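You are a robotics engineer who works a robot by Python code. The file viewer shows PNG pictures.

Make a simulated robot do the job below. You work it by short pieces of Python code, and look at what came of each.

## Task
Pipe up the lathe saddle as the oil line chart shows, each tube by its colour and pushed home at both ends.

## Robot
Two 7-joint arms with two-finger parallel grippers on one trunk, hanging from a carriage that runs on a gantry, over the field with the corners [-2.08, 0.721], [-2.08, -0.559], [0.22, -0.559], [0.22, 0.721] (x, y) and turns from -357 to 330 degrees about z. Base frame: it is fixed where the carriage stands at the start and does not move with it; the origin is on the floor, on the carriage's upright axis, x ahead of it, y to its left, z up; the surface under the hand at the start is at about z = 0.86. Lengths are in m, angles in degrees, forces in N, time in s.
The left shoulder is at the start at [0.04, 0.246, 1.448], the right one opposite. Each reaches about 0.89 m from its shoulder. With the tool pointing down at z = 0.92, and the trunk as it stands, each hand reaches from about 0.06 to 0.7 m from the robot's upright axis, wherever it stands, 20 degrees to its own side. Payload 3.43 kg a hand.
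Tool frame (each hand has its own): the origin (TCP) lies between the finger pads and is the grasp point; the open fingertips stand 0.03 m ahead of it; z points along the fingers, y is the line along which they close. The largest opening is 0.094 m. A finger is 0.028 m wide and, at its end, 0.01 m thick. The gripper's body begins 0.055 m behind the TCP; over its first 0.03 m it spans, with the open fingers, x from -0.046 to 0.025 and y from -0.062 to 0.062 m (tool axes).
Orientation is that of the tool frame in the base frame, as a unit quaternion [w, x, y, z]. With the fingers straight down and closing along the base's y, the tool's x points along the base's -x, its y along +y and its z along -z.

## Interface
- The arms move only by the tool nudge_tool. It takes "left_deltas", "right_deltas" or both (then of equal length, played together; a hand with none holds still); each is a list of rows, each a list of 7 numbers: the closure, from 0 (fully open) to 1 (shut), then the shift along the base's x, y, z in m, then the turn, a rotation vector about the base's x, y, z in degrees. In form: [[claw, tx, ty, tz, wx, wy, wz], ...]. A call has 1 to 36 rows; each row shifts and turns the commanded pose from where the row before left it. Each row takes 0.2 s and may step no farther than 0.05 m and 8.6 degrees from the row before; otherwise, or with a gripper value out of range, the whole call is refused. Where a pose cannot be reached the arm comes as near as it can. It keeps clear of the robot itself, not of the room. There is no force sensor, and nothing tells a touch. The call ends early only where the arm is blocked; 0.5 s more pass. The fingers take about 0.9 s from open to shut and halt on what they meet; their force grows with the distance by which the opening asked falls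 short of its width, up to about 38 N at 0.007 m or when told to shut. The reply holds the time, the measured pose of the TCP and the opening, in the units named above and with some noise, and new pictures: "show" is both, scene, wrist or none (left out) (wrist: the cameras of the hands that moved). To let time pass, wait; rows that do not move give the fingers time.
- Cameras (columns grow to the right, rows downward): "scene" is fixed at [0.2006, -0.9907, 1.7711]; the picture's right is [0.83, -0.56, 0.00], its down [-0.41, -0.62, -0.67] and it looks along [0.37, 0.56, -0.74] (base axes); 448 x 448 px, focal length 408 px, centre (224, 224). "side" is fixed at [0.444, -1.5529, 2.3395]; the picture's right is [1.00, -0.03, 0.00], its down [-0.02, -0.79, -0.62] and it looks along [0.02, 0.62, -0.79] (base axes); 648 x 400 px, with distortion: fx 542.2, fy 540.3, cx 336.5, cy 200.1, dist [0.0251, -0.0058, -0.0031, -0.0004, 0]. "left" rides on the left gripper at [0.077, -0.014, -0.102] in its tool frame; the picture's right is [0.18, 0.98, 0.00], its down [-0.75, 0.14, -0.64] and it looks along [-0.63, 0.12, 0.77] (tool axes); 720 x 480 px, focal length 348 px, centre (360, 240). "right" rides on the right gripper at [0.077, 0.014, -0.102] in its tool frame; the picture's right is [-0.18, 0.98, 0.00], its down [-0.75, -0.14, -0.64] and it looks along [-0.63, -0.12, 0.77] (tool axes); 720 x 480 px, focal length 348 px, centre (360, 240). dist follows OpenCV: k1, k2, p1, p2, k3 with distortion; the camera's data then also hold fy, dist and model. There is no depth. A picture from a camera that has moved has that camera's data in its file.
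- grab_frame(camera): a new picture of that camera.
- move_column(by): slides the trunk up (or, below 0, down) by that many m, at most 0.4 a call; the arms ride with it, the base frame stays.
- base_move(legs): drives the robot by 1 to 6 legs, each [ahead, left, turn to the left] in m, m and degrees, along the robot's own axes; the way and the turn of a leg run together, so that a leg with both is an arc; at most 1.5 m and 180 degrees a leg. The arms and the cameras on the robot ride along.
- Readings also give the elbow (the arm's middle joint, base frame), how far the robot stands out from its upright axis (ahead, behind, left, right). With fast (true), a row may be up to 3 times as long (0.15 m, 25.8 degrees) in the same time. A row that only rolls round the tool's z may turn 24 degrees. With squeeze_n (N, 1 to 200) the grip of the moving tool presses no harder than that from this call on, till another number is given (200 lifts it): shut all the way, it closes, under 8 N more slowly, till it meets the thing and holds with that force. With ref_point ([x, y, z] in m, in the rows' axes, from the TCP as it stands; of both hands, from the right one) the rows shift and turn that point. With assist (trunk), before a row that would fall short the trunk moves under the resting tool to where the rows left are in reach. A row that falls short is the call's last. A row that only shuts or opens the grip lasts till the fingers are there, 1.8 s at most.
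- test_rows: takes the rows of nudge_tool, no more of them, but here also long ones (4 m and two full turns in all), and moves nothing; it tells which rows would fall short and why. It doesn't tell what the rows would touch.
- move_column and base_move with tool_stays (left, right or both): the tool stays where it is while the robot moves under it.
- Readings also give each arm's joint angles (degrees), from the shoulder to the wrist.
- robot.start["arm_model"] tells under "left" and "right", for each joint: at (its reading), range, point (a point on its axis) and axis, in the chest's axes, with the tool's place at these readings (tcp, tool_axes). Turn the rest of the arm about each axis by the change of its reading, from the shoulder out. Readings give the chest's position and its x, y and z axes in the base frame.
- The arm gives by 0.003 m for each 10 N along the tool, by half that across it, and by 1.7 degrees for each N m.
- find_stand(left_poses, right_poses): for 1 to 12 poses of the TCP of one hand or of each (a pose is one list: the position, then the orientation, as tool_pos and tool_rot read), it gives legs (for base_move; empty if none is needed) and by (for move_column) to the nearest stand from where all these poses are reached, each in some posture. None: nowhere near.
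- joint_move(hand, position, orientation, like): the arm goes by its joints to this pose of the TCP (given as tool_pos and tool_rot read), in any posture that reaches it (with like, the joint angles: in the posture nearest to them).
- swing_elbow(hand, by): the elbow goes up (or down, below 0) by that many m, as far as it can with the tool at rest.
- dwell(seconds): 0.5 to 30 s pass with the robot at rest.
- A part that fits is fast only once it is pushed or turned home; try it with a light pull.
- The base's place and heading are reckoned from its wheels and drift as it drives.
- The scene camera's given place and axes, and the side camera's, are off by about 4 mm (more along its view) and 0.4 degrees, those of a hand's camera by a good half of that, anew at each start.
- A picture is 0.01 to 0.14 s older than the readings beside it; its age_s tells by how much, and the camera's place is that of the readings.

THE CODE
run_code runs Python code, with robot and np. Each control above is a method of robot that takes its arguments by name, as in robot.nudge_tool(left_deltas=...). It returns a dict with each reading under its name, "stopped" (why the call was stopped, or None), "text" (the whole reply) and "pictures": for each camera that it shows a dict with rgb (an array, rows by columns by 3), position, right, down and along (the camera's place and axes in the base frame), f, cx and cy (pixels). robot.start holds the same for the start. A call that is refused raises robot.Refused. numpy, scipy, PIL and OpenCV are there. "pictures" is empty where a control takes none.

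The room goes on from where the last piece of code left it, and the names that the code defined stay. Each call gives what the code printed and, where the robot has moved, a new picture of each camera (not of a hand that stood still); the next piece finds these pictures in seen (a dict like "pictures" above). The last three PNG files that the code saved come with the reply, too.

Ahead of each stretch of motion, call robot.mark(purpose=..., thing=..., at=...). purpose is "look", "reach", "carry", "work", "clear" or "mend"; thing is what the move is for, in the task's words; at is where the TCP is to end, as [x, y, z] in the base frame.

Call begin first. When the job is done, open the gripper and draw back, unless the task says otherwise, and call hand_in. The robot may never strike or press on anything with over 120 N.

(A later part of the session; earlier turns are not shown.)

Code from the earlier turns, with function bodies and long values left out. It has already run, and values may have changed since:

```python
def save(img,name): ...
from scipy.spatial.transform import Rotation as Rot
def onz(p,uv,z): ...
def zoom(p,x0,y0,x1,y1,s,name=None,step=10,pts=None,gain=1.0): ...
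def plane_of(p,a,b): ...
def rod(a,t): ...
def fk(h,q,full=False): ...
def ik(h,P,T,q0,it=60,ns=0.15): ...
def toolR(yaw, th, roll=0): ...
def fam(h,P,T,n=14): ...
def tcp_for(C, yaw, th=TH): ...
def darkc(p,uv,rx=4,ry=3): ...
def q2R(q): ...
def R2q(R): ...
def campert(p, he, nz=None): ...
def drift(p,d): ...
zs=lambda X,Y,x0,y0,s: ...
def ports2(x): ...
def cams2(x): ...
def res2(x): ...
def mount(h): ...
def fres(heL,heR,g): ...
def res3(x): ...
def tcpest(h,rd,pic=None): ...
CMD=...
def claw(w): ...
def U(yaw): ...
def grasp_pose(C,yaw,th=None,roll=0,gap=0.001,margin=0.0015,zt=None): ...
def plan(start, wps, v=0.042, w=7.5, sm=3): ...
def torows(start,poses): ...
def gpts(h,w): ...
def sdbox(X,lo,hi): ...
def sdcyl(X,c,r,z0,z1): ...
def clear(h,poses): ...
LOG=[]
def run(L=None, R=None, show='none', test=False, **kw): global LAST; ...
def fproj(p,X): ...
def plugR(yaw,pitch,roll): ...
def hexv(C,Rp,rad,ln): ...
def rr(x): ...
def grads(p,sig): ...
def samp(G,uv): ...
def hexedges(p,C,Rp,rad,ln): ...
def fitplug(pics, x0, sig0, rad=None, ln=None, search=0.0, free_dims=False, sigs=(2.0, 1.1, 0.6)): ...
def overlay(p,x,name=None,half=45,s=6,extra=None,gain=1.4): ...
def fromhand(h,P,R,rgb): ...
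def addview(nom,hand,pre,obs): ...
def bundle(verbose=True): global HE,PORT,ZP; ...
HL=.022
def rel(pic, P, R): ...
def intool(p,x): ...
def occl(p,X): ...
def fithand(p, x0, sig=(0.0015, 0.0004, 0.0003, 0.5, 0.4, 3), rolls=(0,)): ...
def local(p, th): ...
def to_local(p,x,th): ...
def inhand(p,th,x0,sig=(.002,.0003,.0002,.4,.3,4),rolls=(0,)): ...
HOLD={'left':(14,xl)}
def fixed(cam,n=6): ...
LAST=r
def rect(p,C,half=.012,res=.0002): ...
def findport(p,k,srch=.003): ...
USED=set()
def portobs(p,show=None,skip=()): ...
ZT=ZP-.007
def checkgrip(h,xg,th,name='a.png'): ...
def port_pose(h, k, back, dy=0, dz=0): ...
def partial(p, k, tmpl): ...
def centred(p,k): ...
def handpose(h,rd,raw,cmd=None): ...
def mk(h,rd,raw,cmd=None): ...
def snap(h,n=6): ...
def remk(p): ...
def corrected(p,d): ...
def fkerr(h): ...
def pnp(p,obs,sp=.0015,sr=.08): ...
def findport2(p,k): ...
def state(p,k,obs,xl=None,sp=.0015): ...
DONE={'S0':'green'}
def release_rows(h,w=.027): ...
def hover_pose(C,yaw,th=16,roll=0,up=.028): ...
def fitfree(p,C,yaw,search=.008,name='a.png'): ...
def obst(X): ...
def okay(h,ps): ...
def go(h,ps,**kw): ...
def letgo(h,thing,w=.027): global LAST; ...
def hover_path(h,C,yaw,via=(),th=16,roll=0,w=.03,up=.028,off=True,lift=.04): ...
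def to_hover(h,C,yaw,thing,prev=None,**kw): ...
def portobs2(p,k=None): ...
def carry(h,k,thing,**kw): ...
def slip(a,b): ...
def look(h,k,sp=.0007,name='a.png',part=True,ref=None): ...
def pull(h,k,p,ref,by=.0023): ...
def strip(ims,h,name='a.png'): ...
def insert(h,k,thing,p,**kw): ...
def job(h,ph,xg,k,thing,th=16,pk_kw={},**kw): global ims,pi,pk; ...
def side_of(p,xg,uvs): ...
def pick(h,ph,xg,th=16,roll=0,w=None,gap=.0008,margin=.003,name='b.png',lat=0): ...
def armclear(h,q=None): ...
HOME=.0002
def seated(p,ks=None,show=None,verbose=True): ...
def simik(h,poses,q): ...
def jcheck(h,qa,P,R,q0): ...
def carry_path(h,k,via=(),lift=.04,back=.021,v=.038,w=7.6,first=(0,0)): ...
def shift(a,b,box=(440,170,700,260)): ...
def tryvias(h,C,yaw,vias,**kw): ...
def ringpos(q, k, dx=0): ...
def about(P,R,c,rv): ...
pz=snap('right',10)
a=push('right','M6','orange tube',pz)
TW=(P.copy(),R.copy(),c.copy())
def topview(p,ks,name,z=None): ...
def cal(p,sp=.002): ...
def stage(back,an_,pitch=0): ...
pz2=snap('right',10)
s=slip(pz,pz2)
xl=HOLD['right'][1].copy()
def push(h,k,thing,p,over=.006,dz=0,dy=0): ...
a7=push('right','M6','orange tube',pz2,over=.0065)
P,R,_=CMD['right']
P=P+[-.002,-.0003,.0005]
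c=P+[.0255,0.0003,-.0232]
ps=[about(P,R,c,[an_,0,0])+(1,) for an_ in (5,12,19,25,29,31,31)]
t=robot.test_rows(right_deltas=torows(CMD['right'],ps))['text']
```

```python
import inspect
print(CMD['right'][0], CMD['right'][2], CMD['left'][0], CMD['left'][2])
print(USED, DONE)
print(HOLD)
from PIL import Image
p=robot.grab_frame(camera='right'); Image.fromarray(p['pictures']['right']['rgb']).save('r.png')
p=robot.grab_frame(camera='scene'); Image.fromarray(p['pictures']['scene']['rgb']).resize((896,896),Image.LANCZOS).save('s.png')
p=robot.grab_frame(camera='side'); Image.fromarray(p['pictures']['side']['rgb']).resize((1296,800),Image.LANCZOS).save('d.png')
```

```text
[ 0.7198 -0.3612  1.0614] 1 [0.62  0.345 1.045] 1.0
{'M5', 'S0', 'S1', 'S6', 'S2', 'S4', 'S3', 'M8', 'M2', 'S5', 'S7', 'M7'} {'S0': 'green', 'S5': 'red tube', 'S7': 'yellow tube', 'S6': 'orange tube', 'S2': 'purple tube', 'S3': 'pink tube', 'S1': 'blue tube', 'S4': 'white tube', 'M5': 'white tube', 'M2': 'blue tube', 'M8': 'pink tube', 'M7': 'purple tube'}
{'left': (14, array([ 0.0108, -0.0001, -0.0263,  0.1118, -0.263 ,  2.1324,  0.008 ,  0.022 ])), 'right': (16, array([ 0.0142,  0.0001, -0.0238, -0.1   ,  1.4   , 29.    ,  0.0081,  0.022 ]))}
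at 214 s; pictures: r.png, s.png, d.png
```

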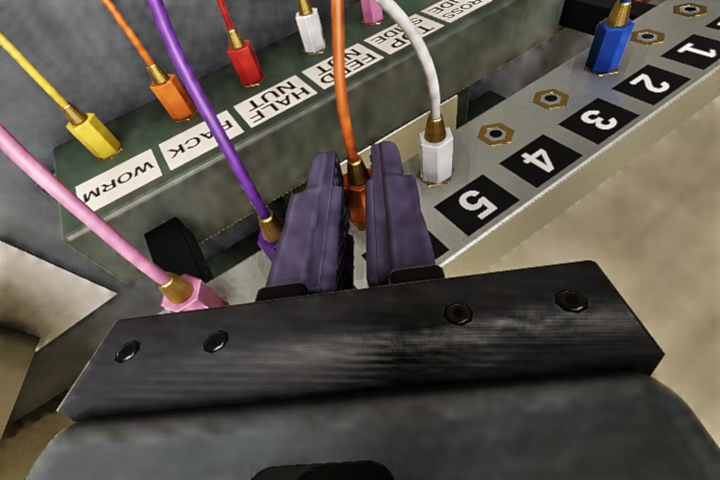

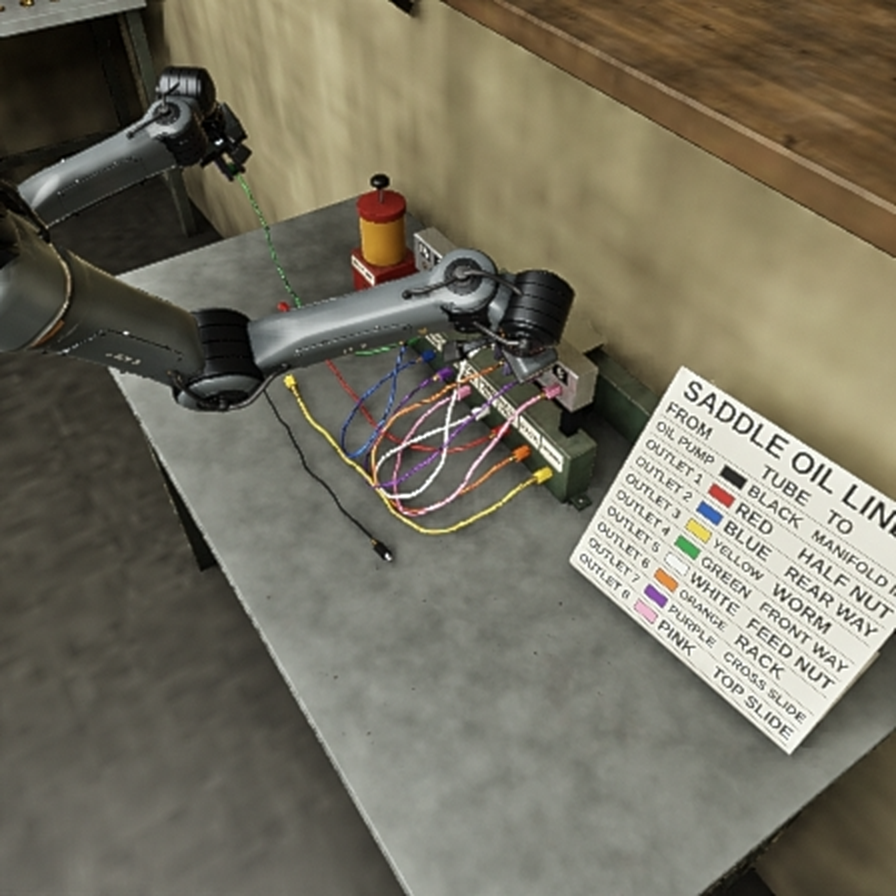

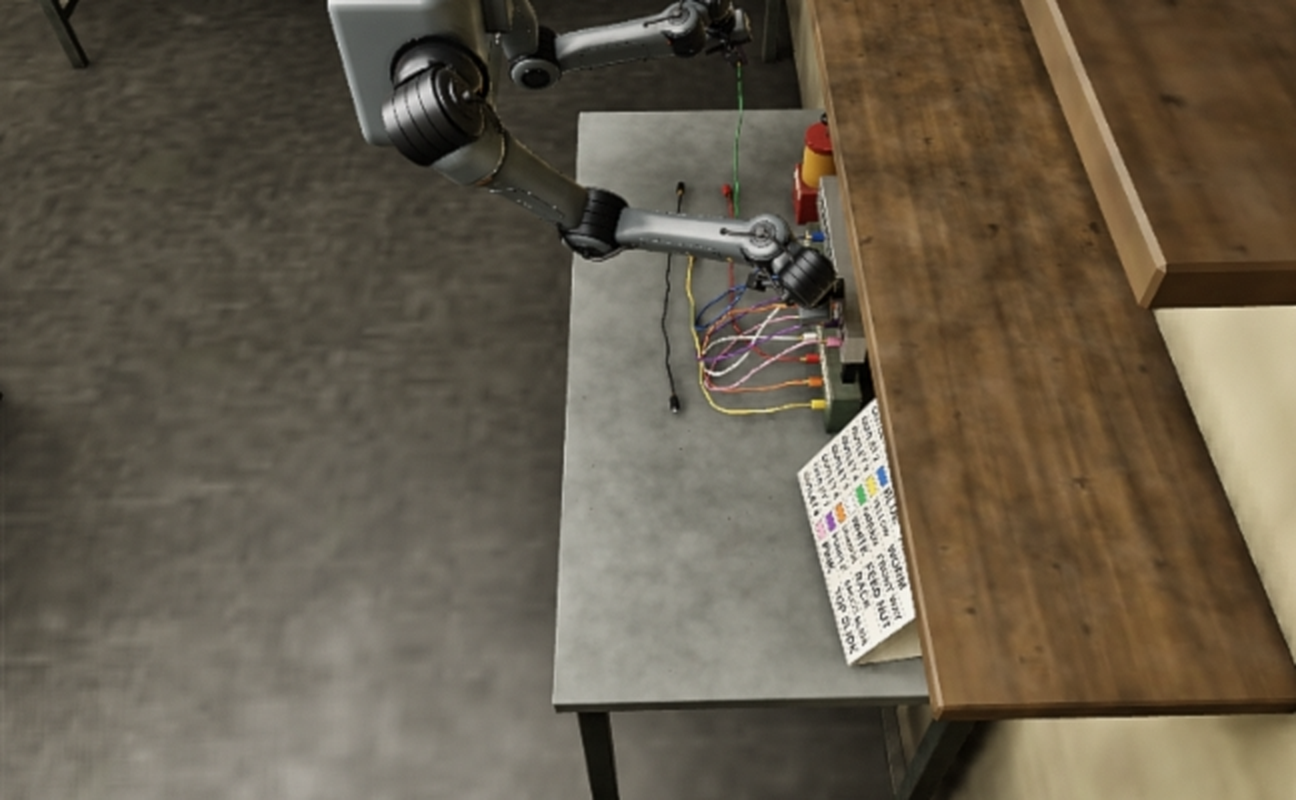

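```python
print('fkerr',fkerr('right'))
P,R,_=CMD['right'];print(np.array(LAST['right_tool_pos'])-P, Rot.from_matrix(q2R(LAST['right_tool_rot'])@R.T).as_rotvec(degrees=True))
th,xl=HOLD['right'];t=np.radians(th)
print('margin',1000*(xl[0]+HL/2-(0.03*np.sin(t)+.014*np.cos(t))),'above',1000*(xl[2]+.03*np.cos(t)+.014*np.sin(t)))
print(clear('right',[CMD['right']]))
print(HOME, HL)
for l in LOG[-16:]:
    h,Pc,Rc,r=l
    print(h,r['t'],Pc.round(4),((np.array(r[h+'_tool_pos'])-Pc)*1000).round(1),Rot.from_matrix(q2R(r[h+'_tool_rot'])@Rc.T).as_rotvec(degrees=True).round(2),r[h+'_grip_width'])
```

```text
fkerr (array([-4.9, -0.4,  2.1]), array([0.2 , 0.89, 0.75]))
[-0.0074 -0.0004  0.0015] [0.2713 0.9531 0.8356]
margin 3.4432155823535573 above 8.896773859587553
{'manif': (-0.0006, 0)}
0.0002 0.022
right 194.3 [ 0.7102 -0.3487  1.0662] [-0.1  0.5  0.1] [-0.    0.2  -0.32] 0.0128
right 195.3 [ 0.7195 -0.3487  1.0662] [-7.  -0.1  0.5] [-0.15  1.12 -0.11] 0.0128
right 196.3 [ 0.7218 -0.3487  1.065 ] [-9.  -0.1  1.7] [-0.15  1.46 -0.11] 0.0128
right 197.0 [ 0.7103 -0.3487  1.0662] [ 1.9 -0.1  0. ] [-0.02  0.42 -0.21] 0.0127
right 197.5 [ 0.7083 -0.3487  1.0662] [ 3.2 -0.4 -2.1] [-0.02  0.07 -0.21] 0.0127
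right 198.3 [ 0.7113 -0.3487  1.0662] [ 0.2 -0.7 -1.7] [-0.02 -0.05 -0.21] 0.0264
right 200.3 [ 0.7043 -0.3487  1.0662] [ 4.2 -0.5  0.3] [ 0.23 -0.39 -0.29] 0.0125
right 201.5 [ 0.6942 -0.3487  1.0666] [ 0.5  1.5 -0.7] [-0.22  0.12 -0.46] 0.0125
right 203.5 [ 0.7212 -0.3483  1.0655] [-7.5 -0.3  2.5] [-0.14  1.16 -0.22] 0.0125
right 205.4 [ 0.721  -0.3483  1.0651] [-7.3 -0.4  2.5] [-0.02  1.29 -0.21] 0.0125
right 206.3 [ 0.72  -0.343  1.065] [-6.4 -1.2  1.7] [-0.33  0.98 -0.51] 0.0125
right 207.2 [ 0.72   -0.3369  1.0627] [-7.1 -0.2  0.7] [-0.28  1.12 -1.23] 0.0125
right 208.1 [ 0.725  -0.3372  1.0622] [-11.7   0.4   1.3] [-0.63  1.44 -1.35] 0.0125
right 209.8 [ 0.698  -0.3483  1.066 ] [ 0.8 -0.9 -0.3] [-0.36  0.14 -0.25] 0.0125
right 211.1 [ 0.7218 -0.349   1.0644] [-9.  -0.   1.6] [-0.38  1.06 -0.14] 0.0125
right 214.0 [ 0.7198 -0.3612  1.0614] [-7.4 -0.4  1.5] [0.27 0.95 0.84] 0.0125
at 214 s; pictures: none, as the robot has not moved
```

```python
import time
P,R,_=CMD['right']
ps=[(P+[-d,0,z],R,1) for d,z in ((.007,.0006),(.013,.0008),(.02,.0008),(.028,.0008),(.034,.0008),(.037,.0008))]
t=robot.test_rows(right_deltas=torows(CMD['right'],ps));print(t['text'])
if t['text'].startswith('every row'):
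    robot.mark(purpose='mend',thing='orange tube',at=[float(a) for a in ps[-1][0]])
    run(R=ps)
    po=look('right','M6',sp=.002,part=False)
    print(po['obs'])
```

```text
every row is in reach
right t 216.2 pos [0.6837, -0.3598, 1.0626] err mm [0.9 1.4 0.4] deg [-0.2   0.31 -0.25] grip 0.0125 q [25.6, -14.2, 19.0, 88.8, 50.1, -106.2, -57.3] elbow [0.3323, -0.3002, 1.1604] chest z 1.4466
MIN(1.4,-0.7) M1(1.3,-0.7) M3(0.9,-0.8) M4(0.7,-0.7) 
in hand [ 13.53  -0.14 -23.7    0.01   1.52  26.66] 1.21
M6 hex front - port mm [-32.15  -0.25  -0.02] axis [ 1.    -0.009  0.013] hand-cmd [0.7 0.9 0.1] sd [0.51 0.28 0.4 ]
{'MIN': (array([670.5839,  50.9117]), 0.25), 'M1': (array([629.8267,  78.2466]), 0.25), 'M3': (array([539.5048, 138.9322]), 0.25), 'M4': (array([489.3398, 172.9501]), 0.25)}
at 216 s; pictures: scene, right, side, a.png
```

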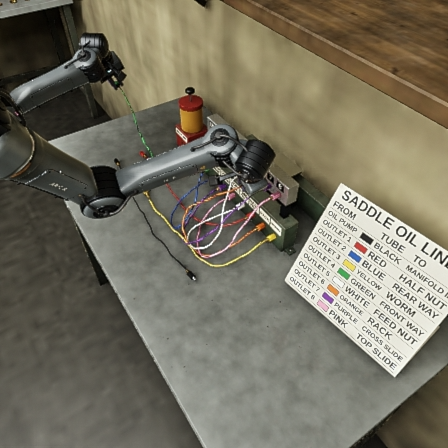

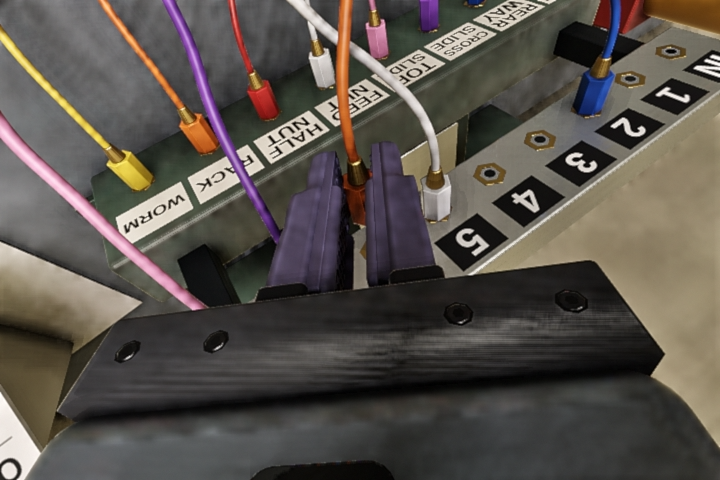

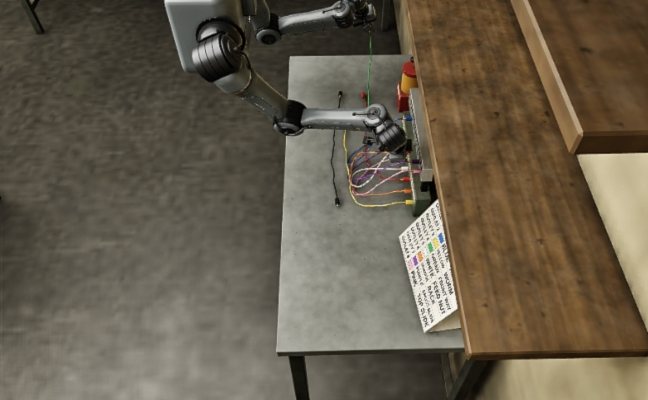

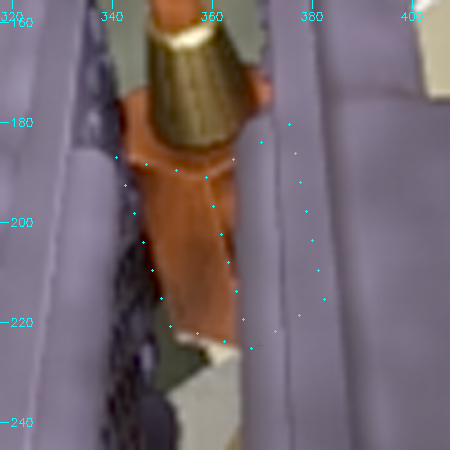

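```python
e,ax,Ph=po['st'];P,R,_=CMD['right'];tip=e+ax*.005
base=P+[0,-tip[1],-tip[2]];D=-e[0]+.0007
ds=[(D-.025,0),(D-.018,0),(D-.0145,0),(D-.011,0),(D-.0065,0),(D+.005,-.0006),(D+.0065,-.0008),(D+.0065,-.0008)]
ps=[(base+[d,0,z],R,1) for d,z in ds]
robot.mark(purpose='work',thing='orange tube',at=[float(a) for a in base+[D,0,0]])
run(R=ps);print(fkerr('right'))
pa=look('right','M6',sp=.002,name=None,part=False,ref=po)
strip([po,pa],'right')
```

```text
right t 217.8 pos [0.713, -0.3614, 1.063] err mm [-9.2 -0.5  1.6] deg [0.4  1.09 0.77] grip 0.0125 q [32.5, -14.2, 22.6, 79.7, 48.3, -103.5, -57.6] elbow [0.3643, -0.3091, 1.1837] chest z 1.4482
(array([-5.4,  1.1,  3.4]), array([0.33, 0.92, 0.74]))
M1(-1.2,2.2) M3(-0.7,2.2) M4(-0.4,2.2) 
slip px (np.float64(0.0), np.float64(0.0), 0.8436902165412903)
M6 hex front - port mm [-2.38 -0.09 -0.21] axis [ 1.     0.008 -0.002] hand-cmd [-8.4  0.2  1. ] sd [0.48 0.34 0.41]
at 218 s; pictures: scene, right, left, side, a.png
```

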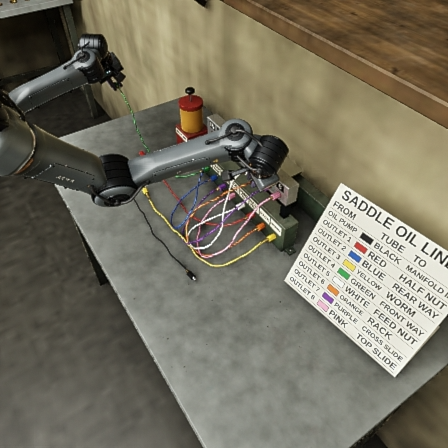

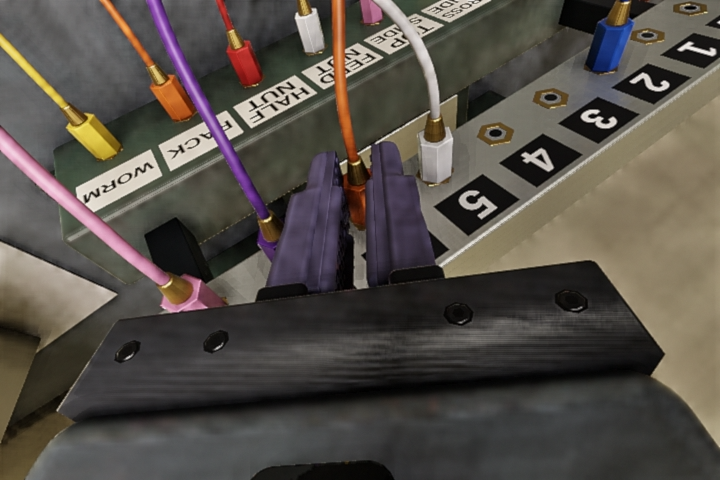

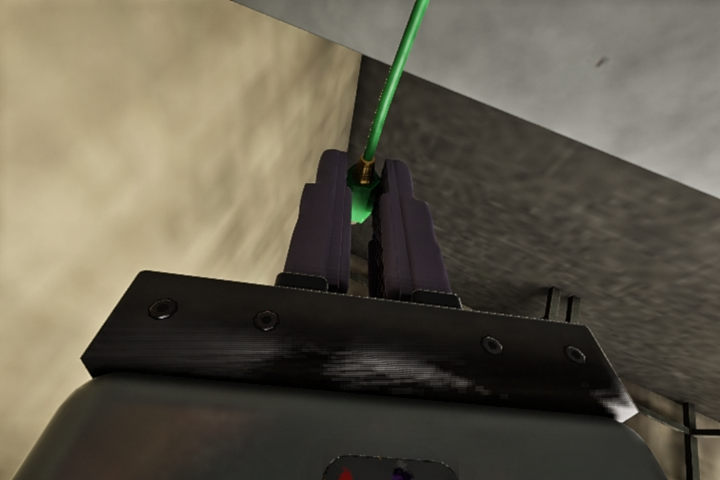

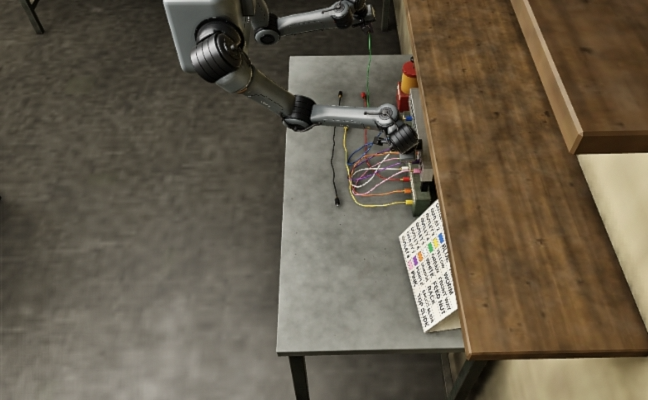

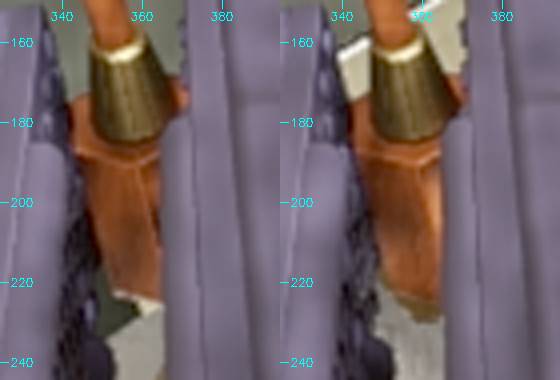

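```python
P,R,_=CMD['right']
def ease(n):
    run(R=[(P,R,1),(P,R,1)],squeeze_n=n)
    q=snap('right',6);print(n,'N slip px',slip(po,q));return q
q20=ease(20)
```

```text
right t 218.8 pos [0.7159, -0.3601, 1.0618] err mm [-6.3  0.8  0.4] deg [0.18 1.06 0.5 ] grip 0.013 q [32.8, -14.3, 22.9, 79.2, 48.3, -103.0, -57.6] elbow [0.3672, -0.3039, 1.1859] chest z 1.449
20 N slip px (np.float64(-1.4), np.float64(-4.0), 0.8373693823814392)
at 219 s; pictures: scene, right, side
```

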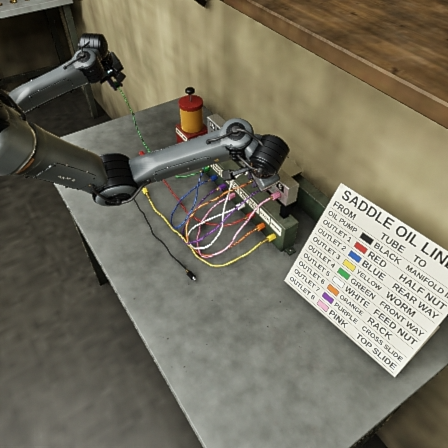

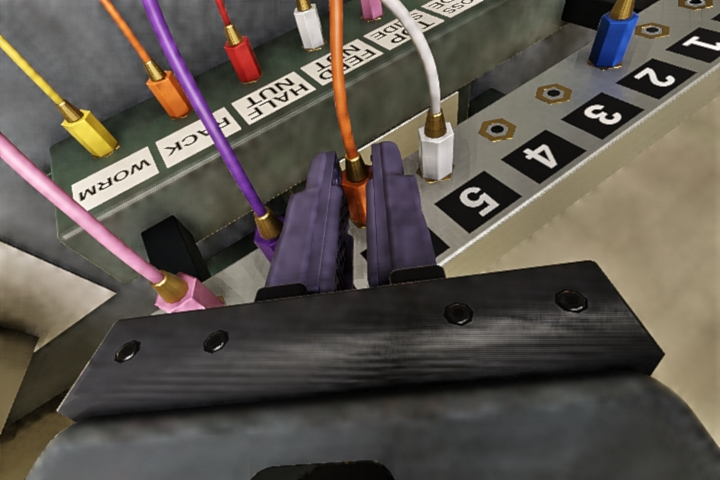

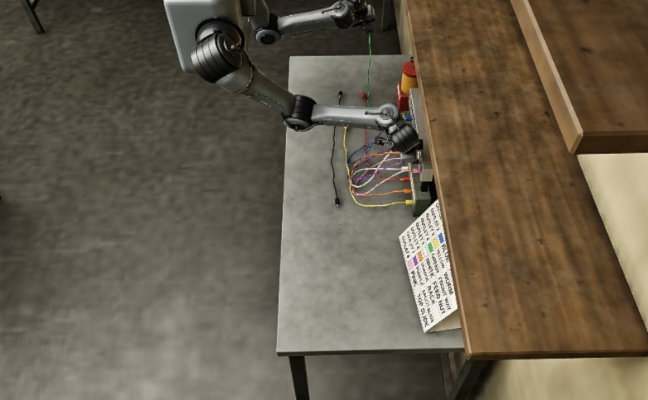

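```python
P,R,_=CMD['right'];d=.0058+.0025
robot.mark(purpose='work',thing='orange tube',at=[float(a) for a in P-[d,0,0]])
run(R=[(P-[d*.55,0,-.0006],R,1),(P-[d,0,-.0008],R,1)],squeeze_n=200)
pb=look('right','M6',sp=.002,name=None,part=False,ref=po)
sc=fixed('scene');sd=fixed('side')
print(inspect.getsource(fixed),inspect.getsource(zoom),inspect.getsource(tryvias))
```

```text
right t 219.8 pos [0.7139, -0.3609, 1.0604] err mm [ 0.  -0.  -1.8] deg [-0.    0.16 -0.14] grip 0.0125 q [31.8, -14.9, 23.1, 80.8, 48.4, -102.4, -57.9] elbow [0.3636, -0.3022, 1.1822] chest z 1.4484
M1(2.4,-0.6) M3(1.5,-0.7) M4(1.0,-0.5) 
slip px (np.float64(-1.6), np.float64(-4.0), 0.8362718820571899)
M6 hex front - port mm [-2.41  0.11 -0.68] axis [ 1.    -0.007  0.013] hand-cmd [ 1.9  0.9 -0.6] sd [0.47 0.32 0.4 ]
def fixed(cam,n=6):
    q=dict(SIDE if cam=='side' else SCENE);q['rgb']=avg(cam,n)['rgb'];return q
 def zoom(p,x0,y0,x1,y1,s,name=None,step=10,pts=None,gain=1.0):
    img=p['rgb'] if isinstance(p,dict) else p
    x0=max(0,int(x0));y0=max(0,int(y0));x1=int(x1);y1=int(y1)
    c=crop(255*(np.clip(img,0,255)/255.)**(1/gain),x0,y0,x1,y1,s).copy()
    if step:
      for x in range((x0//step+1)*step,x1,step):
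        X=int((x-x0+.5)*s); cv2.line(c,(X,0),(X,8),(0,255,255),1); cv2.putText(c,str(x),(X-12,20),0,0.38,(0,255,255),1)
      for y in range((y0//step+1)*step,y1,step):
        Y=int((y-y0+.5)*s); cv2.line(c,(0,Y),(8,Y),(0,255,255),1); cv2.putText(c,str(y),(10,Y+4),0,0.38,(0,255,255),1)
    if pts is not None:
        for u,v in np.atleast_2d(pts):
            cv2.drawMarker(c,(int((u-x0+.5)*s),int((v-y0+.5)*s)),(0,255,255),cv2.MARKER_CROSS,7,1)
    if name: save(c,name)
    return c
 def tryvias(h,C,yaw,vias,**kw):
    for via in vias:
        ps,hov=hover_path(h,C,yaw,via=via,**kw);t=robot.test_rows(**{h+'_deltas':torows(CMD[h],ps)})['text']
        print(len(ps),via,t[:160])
at 220 s; pictures: scene, left, side
```

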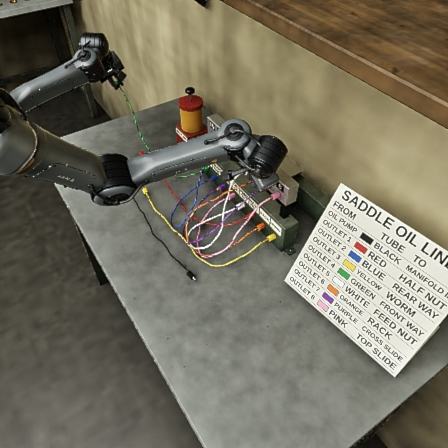

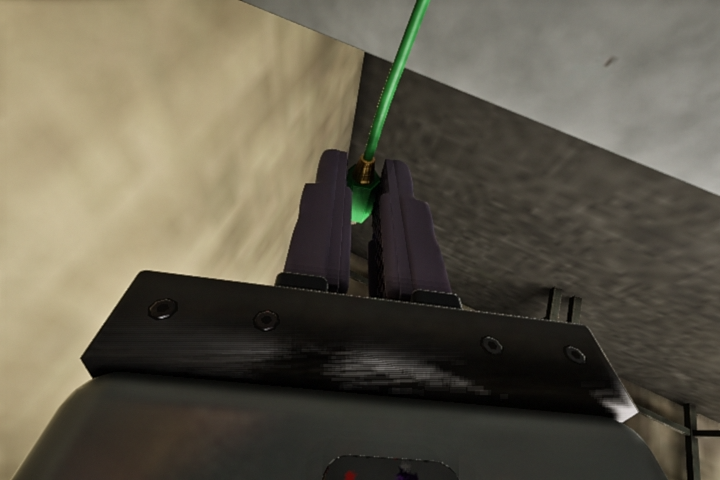

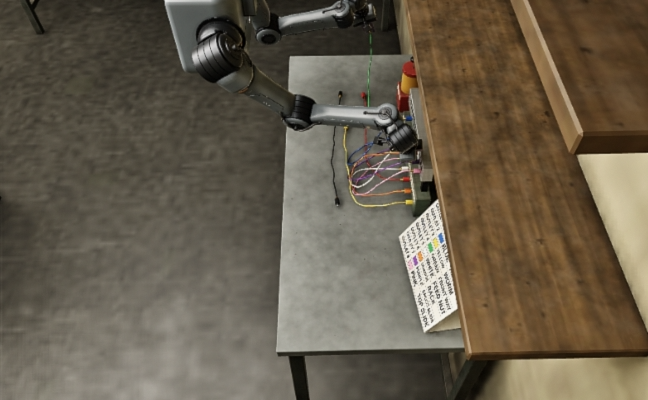

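```python
USED.add('M6');DONE['M6']='orange tube'
sc=fixed('scene',10)
zoom(sc,120,140,200,230,9,'a.png',gain=1.2)
for uv in [(144,190),(145,191),(147,196),(150,202)]: print(uv,onz(sc,uv,ZP).round(4))
```

```text
(144, 190) [ 0.5194 -0.0413  0.8661]
(145, 191) [ 0.52   -0.0473  0.8661]
(147, 196) [ 0.515  -0.0718  0.8661]
(150, 202) [ 0.5107 -0.1015  0.8661]
at 220 s; pictures: a.png
```

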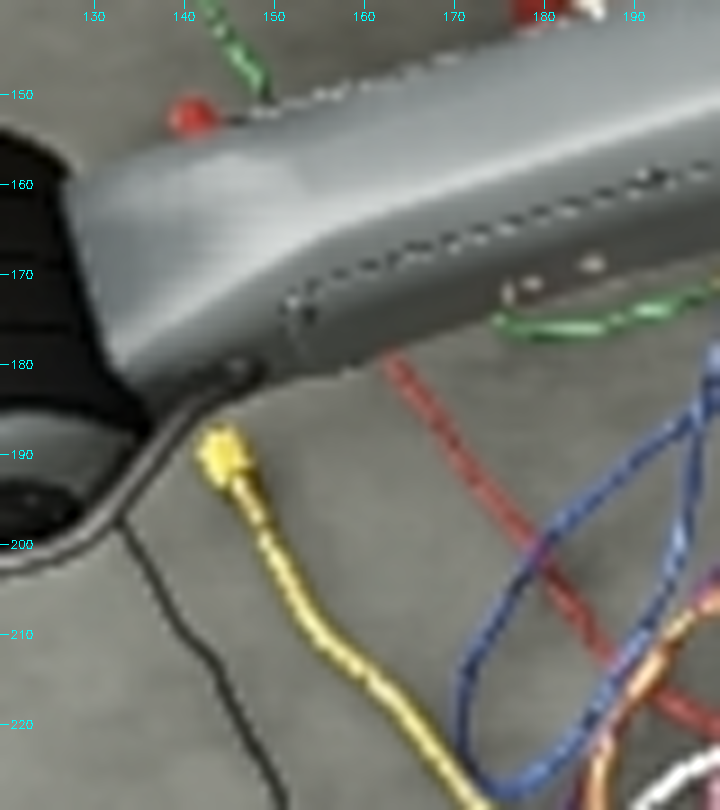

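```python
Cy=onz(sc,(144.3,190.5),ZP);print(Cy, onz(sc,(150,202),ZT+.003), onz(sc,(147,195.5),ZT+.006))
vias=[[([.62,-.29,1.115],(20,30,-8)),([.49,-.10,1.03],(65,22,-10))],
      [([.665,-.33,1.115],(5,24,8)),([.60,-.25,1.11],(26,30,-15)),([.49,-.10,1.03],(65,22,-10))],
      [([.62,-.27,1.11],(20,30,-15)),([.49,-.09,1.03],(65,22,-10))]]
tryvias('right',Cy,78,vias,w=.027)
```

```text
[ 0.5192 -0.0439  0.8661] [ 0.5121 -0.0976  0.8621] [ 0.5164 -0.0687  0.8651]
20 [([0.62, -0.29, 1.115], (20, 30, -8)), ([0.49, -0.1, 1.03], (65, 22, -10))] right hand would fall short: row 17 (row 17: the arm would meet the robot's body; short by 0.009 m and 2.0 degrees; another posture of the arm reaches the last 
20 [([0.665, -0.33, 1.115], (5, 24, 8)), ([0.6, -0.25, 1.11], (26, 30, -15)), ([0.49, -0.1, 1.03], (65, 22, -10))] right hand would fall short: row 17 (row 17: the arm would meet the robot's body; short by 0.007 m and 1.0 degrees; another posture of the arm reaches the last 
20 [([0.62, -0.27, 1.11], (20, 30, -15)), ([0.49, -0.09, 1.03], (65, 22, -10))] right hand would fall short: row 17 (row 17: the arm would meet the robot's body; short by 0.006 m and 1.0 degrees; another posture of the arm reaches the last
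at 220 s; pictures: scene, side
```

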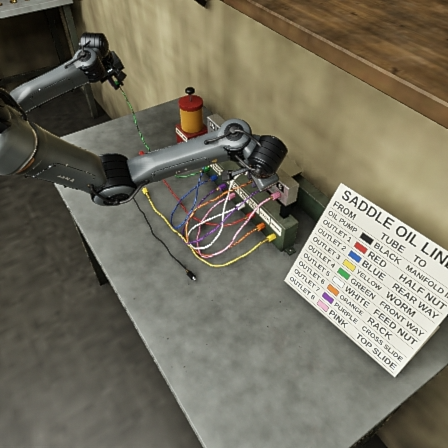

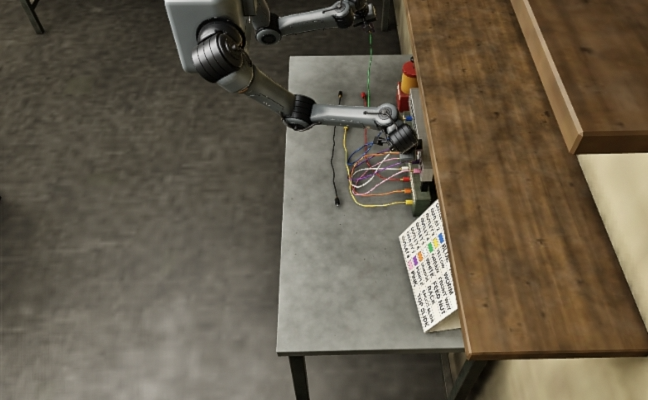

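```python
vias=[[([.62,-.27,1.11],(30,34,-22)),([.50,-.09,1.03],(70,26,-18))],
      [([.60,-.28,1.11],(40,30,-10)),([.50,-.10,1.03],(78,22,-10))],
      [([.58,-.30,1.11],(10,30,-20)),([.47,-.12,1.03],(55,25,-20))],
      [([.62,-.24,1.11],(10,36,-25)),([.53,-.08,1.03],(55,30,-20))],
      [([.56,-.33,1.11],(35,24,0)),([.45,-.14,1.03],(75,20,0))],
      [([.62,-.27,1.11],(20,16,0)),([.50,-.09,1.03],(65,10,0))],
      [([.62,-.27,1.11],(20,40,0)),([.50,-.09,1.03],(65,35,0))]]
for via in vias:
    ps,hov=hover_path('right',Cy,78,via=via,w=.027)
    ps2=ps+[(hov-[0,0,.028],ps[-1][1],ps[-1][2])]
    t=robot.test_rows(right_deltas=torows(CMD['right'],ps2))['text'];print(len(ps),via,t[:420],'\n')
```

```text
22 [([0.62, -0.27, 1.11], (30, 34, -22)), ([0.5, -0.09, 1.03], (70, 26, -18))] right hand would fall short: row 19 (row 19: the arm would meet the robot's body; short by 0.011 m and 2.0 degrees; another posture of the arm reaches the last pose; with assist the robot looks for a place from which the rows are in reach) 

21 [([0.6, -0.28, 1.11], (40, 30, -10)), ([0.5, -0.1, 1.03], (78, 22, -10))] right hand would fall short: row 18, 19, 20, 21, 22 (row 18: the arm would meet the robot's body; short by 0.033 m and 4.0 degrees; another posture of the arm reaches the last pose; with assist the robot looks for a place from which the rows are in reach) 

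22 [([0.58, -0.3, 1.11], (10, 30, -20)), ([0.47, -0.12, 1.03], (55, 25, -20))] right hand would fall short: row 20 (row 20: the arm would meet the robot's body; short by 0.016 m and 3.0 degrees; another posture of the arm reaches the last pose; with assist the robot looks for a place from which the rows are in reach) 

23 [([0.62, -0.24, 1.11], (10, 36, -25)), ([0.53, -0.08, 1.03], (55, 30, -20))] right hand would fall short: row 21 (row 21: the arm would meet the robot's body; short by 0.02 m and 4.0 degrees; another posture of the arm reaches the last pose; with assist the robot looks for a place from which the rows are in reach) 

21 [([0.56, -0.33, 1.11], (35, 24, 0)), ([0.45, -0.14, 1.03], (75, 20, 0))] right hand would fall short: row 18, 19, 20, 21, 22 (row 18: the arm would meet the robot's body; short by 0.036 m and 1.0 degrees; another posture of the arm reaches the last pose; with assist the robot looks for a place from which the rows are in reach) 

18 [([0.62, -0.27, 1.11], (20, 16, 0)), ([0.5, -0.09, 1.03], (65, 10, 0))] right hand would fall short: row 4, 5, 6, 7, 8, 12, 13, 14, 15, 16, 17, 19 (row 4: the arm would meet the robot's body; short by 0.016 m and 4.0 degrees; another posture of the arm reaches the last pose; with assist the robot looks for a place from which the rows are in reach) 

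19 [([0.62, -0.27, 1.11], (20, 40, 0)), ([0.5, -0.09, 1.03], (65, 35, 0))] right hand would fall short: row 7, 9, 10, 11, 12, 13, 14, 15, 16, 17, 18, 19, 20 (row 7: the arm would meet the robot's body; short by 0.025 m and 8.0 degrees; another posture of the arm reaches the last pose; with assist the robot looks for a place from which the rows are in reach)
at 220 s; pictures: scene, side
```

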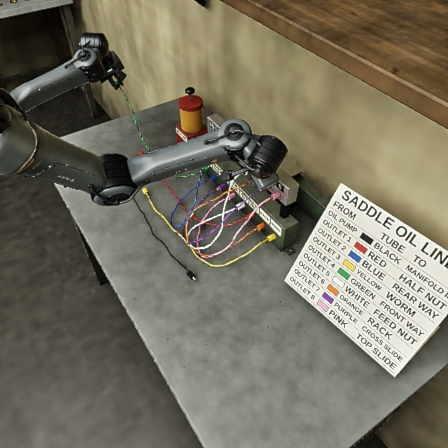

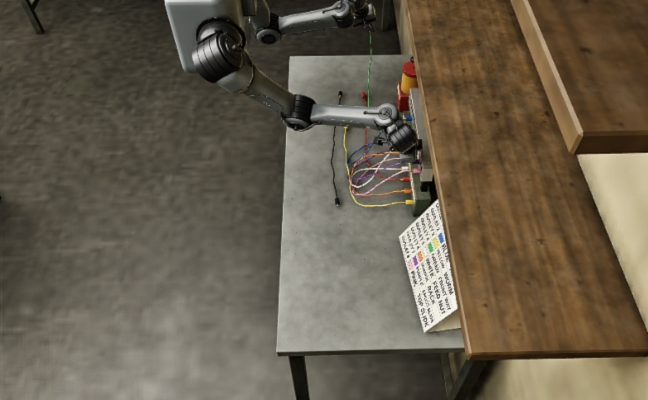

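```python
rng=np.random.default_rng(1);good=[]
t0=time.time()
for i in range(60):
    via=[([.62+rng.uniform(-.03,.02),-.27+rng.uniform(-.03,.03),1.11],(round(rng.uniform(10,35)),round(rng.uniform(22,32)),round(rng.uniform(-18,-5)))),
         ([round(.50+rng.uniform(-.04,.05),3),round(-.07+rng.uniform(-.04,.04),3),round(rng.uniform(.99,1.06),3)],(round(rng.uniform(55,78)),round(rng.uniform(12,24)),round(rng.uniform(-14,0))))]
    via[0]=([round(a,3) for a in via[0][0]],via[0][1])
    ps,hov=hover_path('right',Cy,78,via=via,w=.027)
    ps2=ps+[(hov-[0,0,.028],ps[-1][1],ps[-1][2])]
    t=robot.test_rows(right_deltas=torows(CMD['right'],ps2))['text']
    if t.startswith('every'): good.append(via);print(len(ps),via)
    if len(good)>=6 or time.time()-t0>100: break
print(i,time.time()-t0)
```

```text
21 [([0.617, -0.28, 1.11], (30, 25, -12)), ([0.472, -0.078, 1.004], (61, 21, -10))]
20 [([0.598, -0.243, 1.11], (14, 27, -16)), ([0.525, -0.088, 0.999], (56, 14, -11))]
59 27.459962129592896
at 220 s; pictures: scene, side
```

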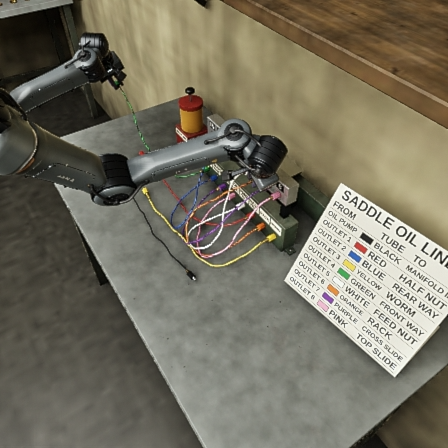

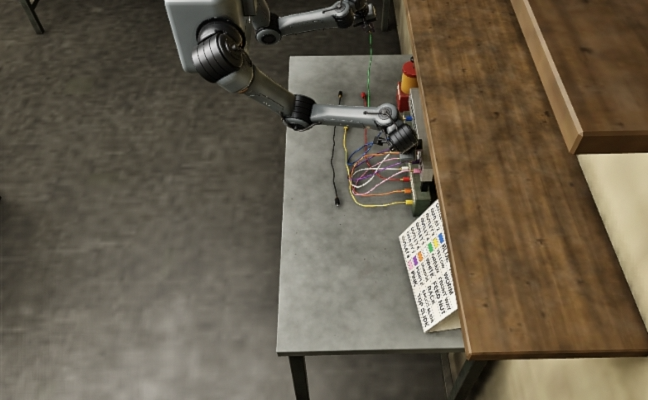

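```python
ps,hov=hover_path('right',Cy,78,via=good[1],w=.027)
ps=[(p[0],p[1],claw(.022) if i<2 else p[2]) for i,p in enumerate(ps)]
print([p[0].round(3).tolist() for p in ps])
if okay('right',ps):
    letgo('right','orange tube',w=.022)
    po_open=snap('right');seated(po_open,['M5','M6','M7'])
    save(topview(po_open,['M5','M6'],None),'b.png')
    robot.mark(purpose='reach',thing='yellow tube',at=[float(a) for a in hov-[0,0,.028]])
    run(R=ps);ph=snap('right')
    xg=fitfree(ph,Cy,78)
```

```text
[[0.71, -0.364, 1.067], [0.701, -0.371, 1.08], [0.688, -0.37, 1.093], [0.674, -0.355, 1.098], [0.659, -0.334, 1.1], [0.645, -0.312, 1.103], [0.63, -0.291, 1.105], [0.616, -0.269, 1.107], [0.601, -0.246, 1.105], [0.587, -0.22, 1.093], [0.573, -0.191, 1.073], [0.56, -0.162, 1.052], [0.546, -0.133, 1.031], [0.533, -0.105, 1.01], [0.525, -0.086, 0.992], [0.521, -0.075, 0.975], [0.518, -0.067, 0.958], [0.516, -0.062, 0.94], [0.516, -0.06, 0.926], [0.516, -0.06, 0.921]]
20 rows {'table': (0.029, 19), 'manif': (0.0088, 0)} 
opened 0.0216 t 220.6

right t 224.5 pos [0.5195, -0.0681, 0.961] err mm [ 3.8 -7.8 40.2] deg [-1.93 -2.63 -6.49] grip 0.0264 q [0.4, -9.3, -35.3, 94.2, 12.8, -86.1, -50.0] elbow [0.1918, -0.3043, 1.1168] chest z 1.448
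plug [ 0.5209 -0.0451  0.8661 82.6863  0.1462  0.7543] 1.8
at 224 s; pictures: scene, right, side, b.png, a.png
```

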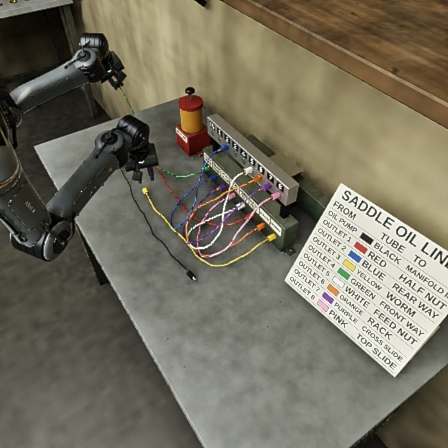

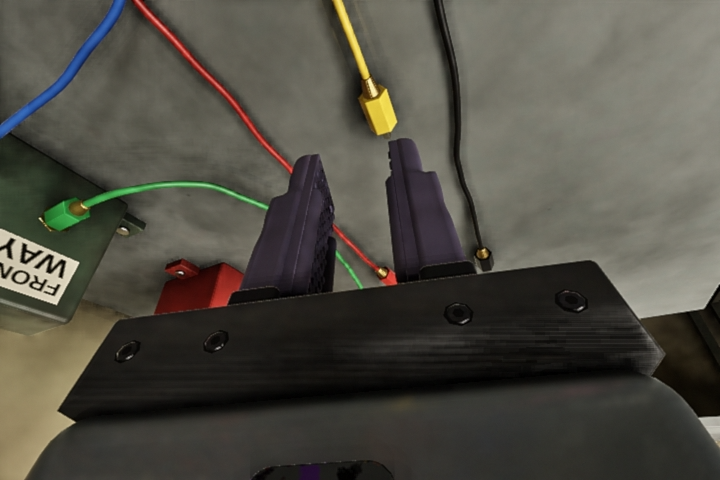

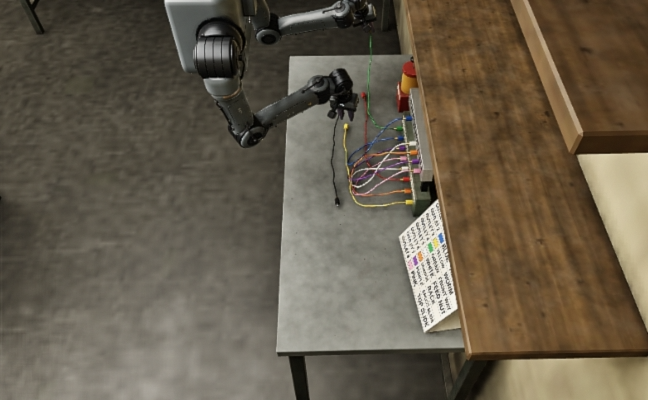

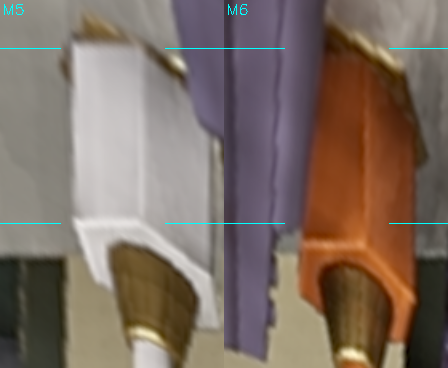

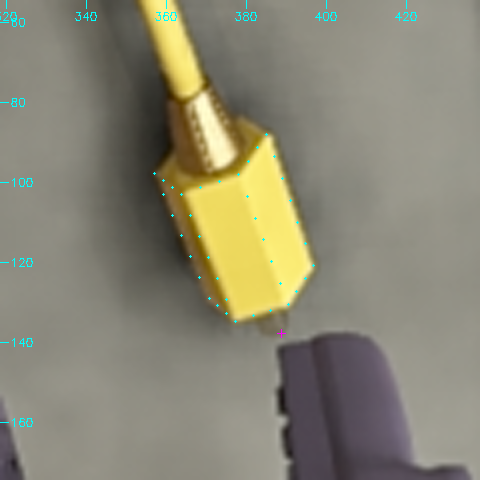

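```python
print(LAST['text'])
for i in (15,16,17): print(i+1,ps[i][0],Rot.from_matrix(q2R(LAST['right_tool_rot'])@ps[i][1].T).as_rotvec(degrees=True))
```

```text
t: 224.5
left_tool_pos: [0.6199, 0.3451, 1.0447]
left_tool_rot: [-0.253, 0.695, -0.673, -0.008]
left_grip_width: 0.0143
left_joint angles: [6.7, 16.8, 2.3, 99.2, 48.2, -84.1, 41.7]
left_elbow: [0.2334, 0.2133, 1.1297]
right_tool_pos: [0.5195, -0.0681, 0.961]
right_tool_rot: [0.12, -0.582, 0.802, 0.054]
right_grip_width: 0.0264
right_joint angles: [0.4, -9.3, -35.3, 94.2, 12.8, -86.1, -50.0]
right_elbow: [0.1918, -0.3043, 1.1168]
right hand out of reach, approached as far as the arm can: row 17 (row 17: the arm would meet the robot's body; short by 0.004 m and 1.0 degrees)
right joints allow a turn about the tool's z of: [0.0, -290.0]
trunk travel left (down, up): [-0.601, 0.18]
robot x, y, heading: [0.1241, -0.1343, -0.2]
stands out: [0.527, 0.094, 0.5, 0.312]
chest position: [0.123, -0.1307, 1.448]
chest axes: [[1.0, -0.0001, 0.0001], [0.0001, 1.0, 0.0], [-0.0001, 0.0, 1.0]]
16 [ 0.5208 -0.0753  0.9747] [1.4307 2.4853 5.5067]
17 [ 0.5179 -0.067   0.958 ] [-0.4446 -0.3664 -1.1813]
18 [ 0.5162 -0.0617  0.9401] [-1.6172 -2.15   -5.3639]
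at 224 s; pictures: none, as the robot has not moved
```

```python
rs=[robot.grab_frame(camera='right') for _ in range(6)]
print([ (r.get('right_tool_pos'),r.get('right_tool_rot')) for r in rs][:2], np.mean([r['pictures']['right']['position'] for r in rs],0))
print(ph['P'],Rot.from_matrix(ph['R']@q2R(LAST['right_tool_rot']).T).as_rotvec(degrees=True))
CMD['right']=[np.array(LAST['right_tool_pos']),q2R(LAST['right_tool_rot']),claw(.027)]
ph=snap('right');print(ph['P']);xg=fitfree(ph,Cy,82)
for yw,th,ro in ((82.7,16,0),(78,16,0),(82.7,12,0),(82.7,16,-3),(82.7,20,0)):
    hov,gr=hover_pose(xg[:3],yw,th,ro)
    ps=plan(CMD['right'],[(hov,gr,claw(.027)),(hov-[0,0,.028],gr,claw(.027))],v=.02)
    print(yw,th,ro,len(ps),robot.test_rows(right_deltas=torows(CMD['right'],ps))['text'])
```

```text
[(None, None), (None, None)] [ 0.4702 -0.1583  1.0411]
[ 0.5195 -0.0684  0.962 ] [0.0236 0.0627 0.0055]
[ 0.5195 -0.0684  0.9618]
plug [ 0.5208 -0.0452  0.8661 82.7192  0.1149  0.6969] 1.78
82.7 16 0 6 every row is in reach
78 16 0 6 every row is in reach
82.7 12 0 6 every row is in reach
82.7 16 -3 6 every row is in reach
82.7 20 0 6 every row is in reach
at 224 s; pictures: scene, side, a.png
```

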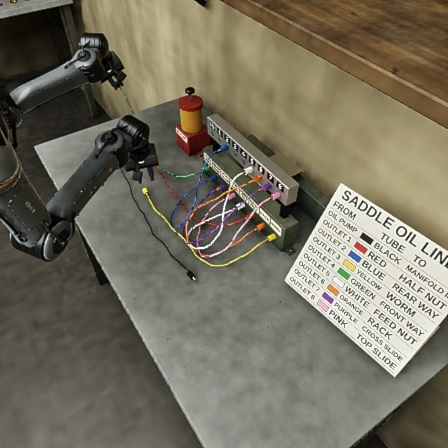

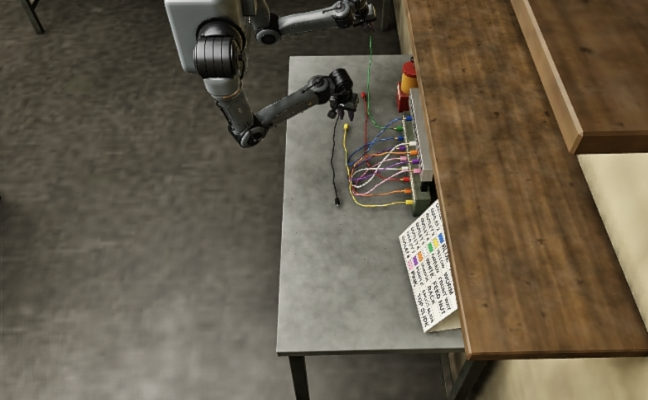

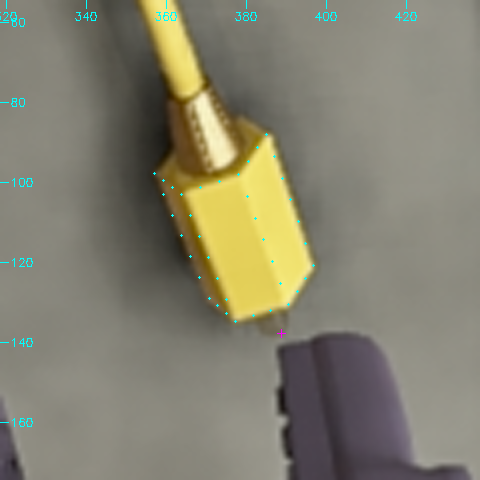

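```python
hov,gr=hover_pose(xg[:3],xg[3],16,0)
ps=plan(CMD['right'],[(hov,gr,claw(.027))],v=.022,sm=2)
robot.mark(purpose='reach',thing='yellow tube',at=[float(a) for a in hov-[0,0,.028]])
run(R=ps);print('out of reach' in LAST['text'],fkerr('right'))
ph=snap('right');xg=fitfree(ph,xg[:3],xg[3])
```

```text
right t 226.6 pos [0.5181, -0.0618, 0.9213] err mm [-0.6 -0.1  0.5] deg [ 0.36 -0.18 -0.35] grip 0.0264 q [5.2, -10.1, -23.2, 82.5, -42.4, -80.0, -16.3] elbow [0.2215, -0.3027, 1.1205] chest z 1.4469
False (array([-0.8,  0.2, -0.3]), array([ 0.38, -0.19, -0.3 ]))
plug [ 0.5202 -0.0454  0.8661 82.1309  0.1322  0.0968] 1.7
at 227 s; pictures: scene, right, side, a.png
```

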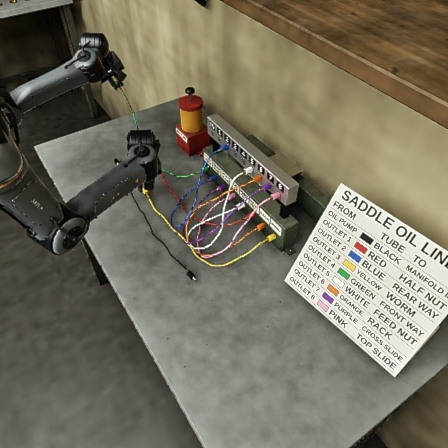

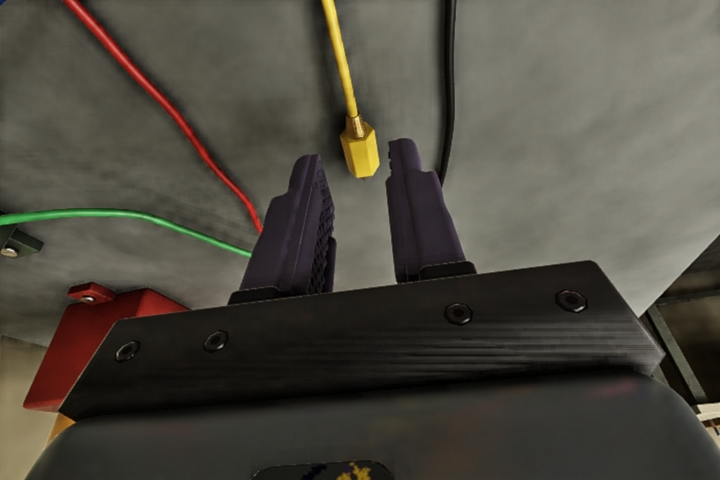

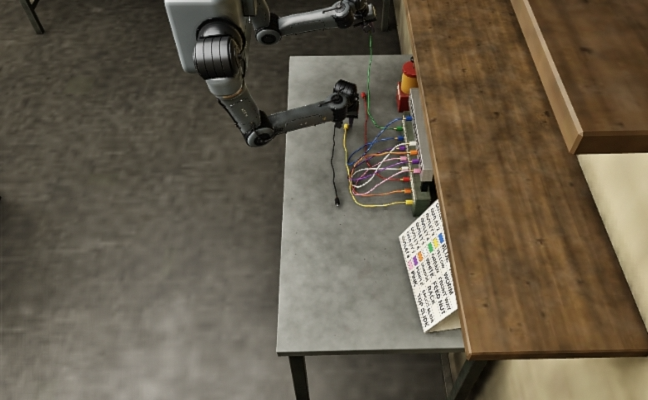

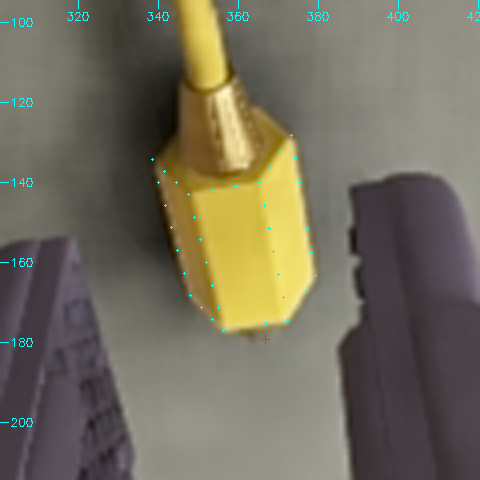

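```python
robot.mark(purpose='reach',thing='yellow tube',at=[float(a) for a in CMD['right'][0]-[0,0,.028]])
pk=pick('right',ph,xg,16,gap=.0004)
print('out of reach' in LAST['text'])
for via in ([([.465,-.10,1.03],(64,22,-10)),([.55,-.21,1.10],(26,28,-12)),([.645,-.228,1.105],(3,19,-3))],
            [([.49,-.09,1.02],(64,22,-10)),([.57,-.19,1.10],(26,24,-10)),([.645,-.228,1.10],(3,18,-2))],
            [([.50,-.09,1.01],(60,18,-8)),([.58,-.19,1.09],(24,20,-6)),([.65,-.228,1.09],(3,17,-2))]):
    ps,pp=carry_path('right','M3',via=via,lift=.05)
    print(len(ps),robot.test_rows(right_deltas=torows(CMD['right'],ps))['text'][:200])
```

```text
5 rows {'table': (0.0003, 3)} 
right t 228.4 pos [0.5172, -0.0601, 0.8925] err mm [-1.6 -1.1  0.4] deg [ 0.38 -0.1  -0.33] grip 0.0143 q [7.8, -7.0, -27.7, 77.3, -40.6, -73.7, -13.4] elbow [0.2365, -0.3184, 1.1187] chest z 1.4468
before closing [ 13.98  -0.03 -26.62   0.34  -0.26   0.21]
in hand [ 14.65  -0.05 -26.6   -0.05  -0.26   0.12] 1.48 margin mm 3.9 axis above low corner 6.1
False
19 every row is in reach
18 every row is in reach
18 every row is in reach
at 228 s; pictures: scene, right, side, b.png
```

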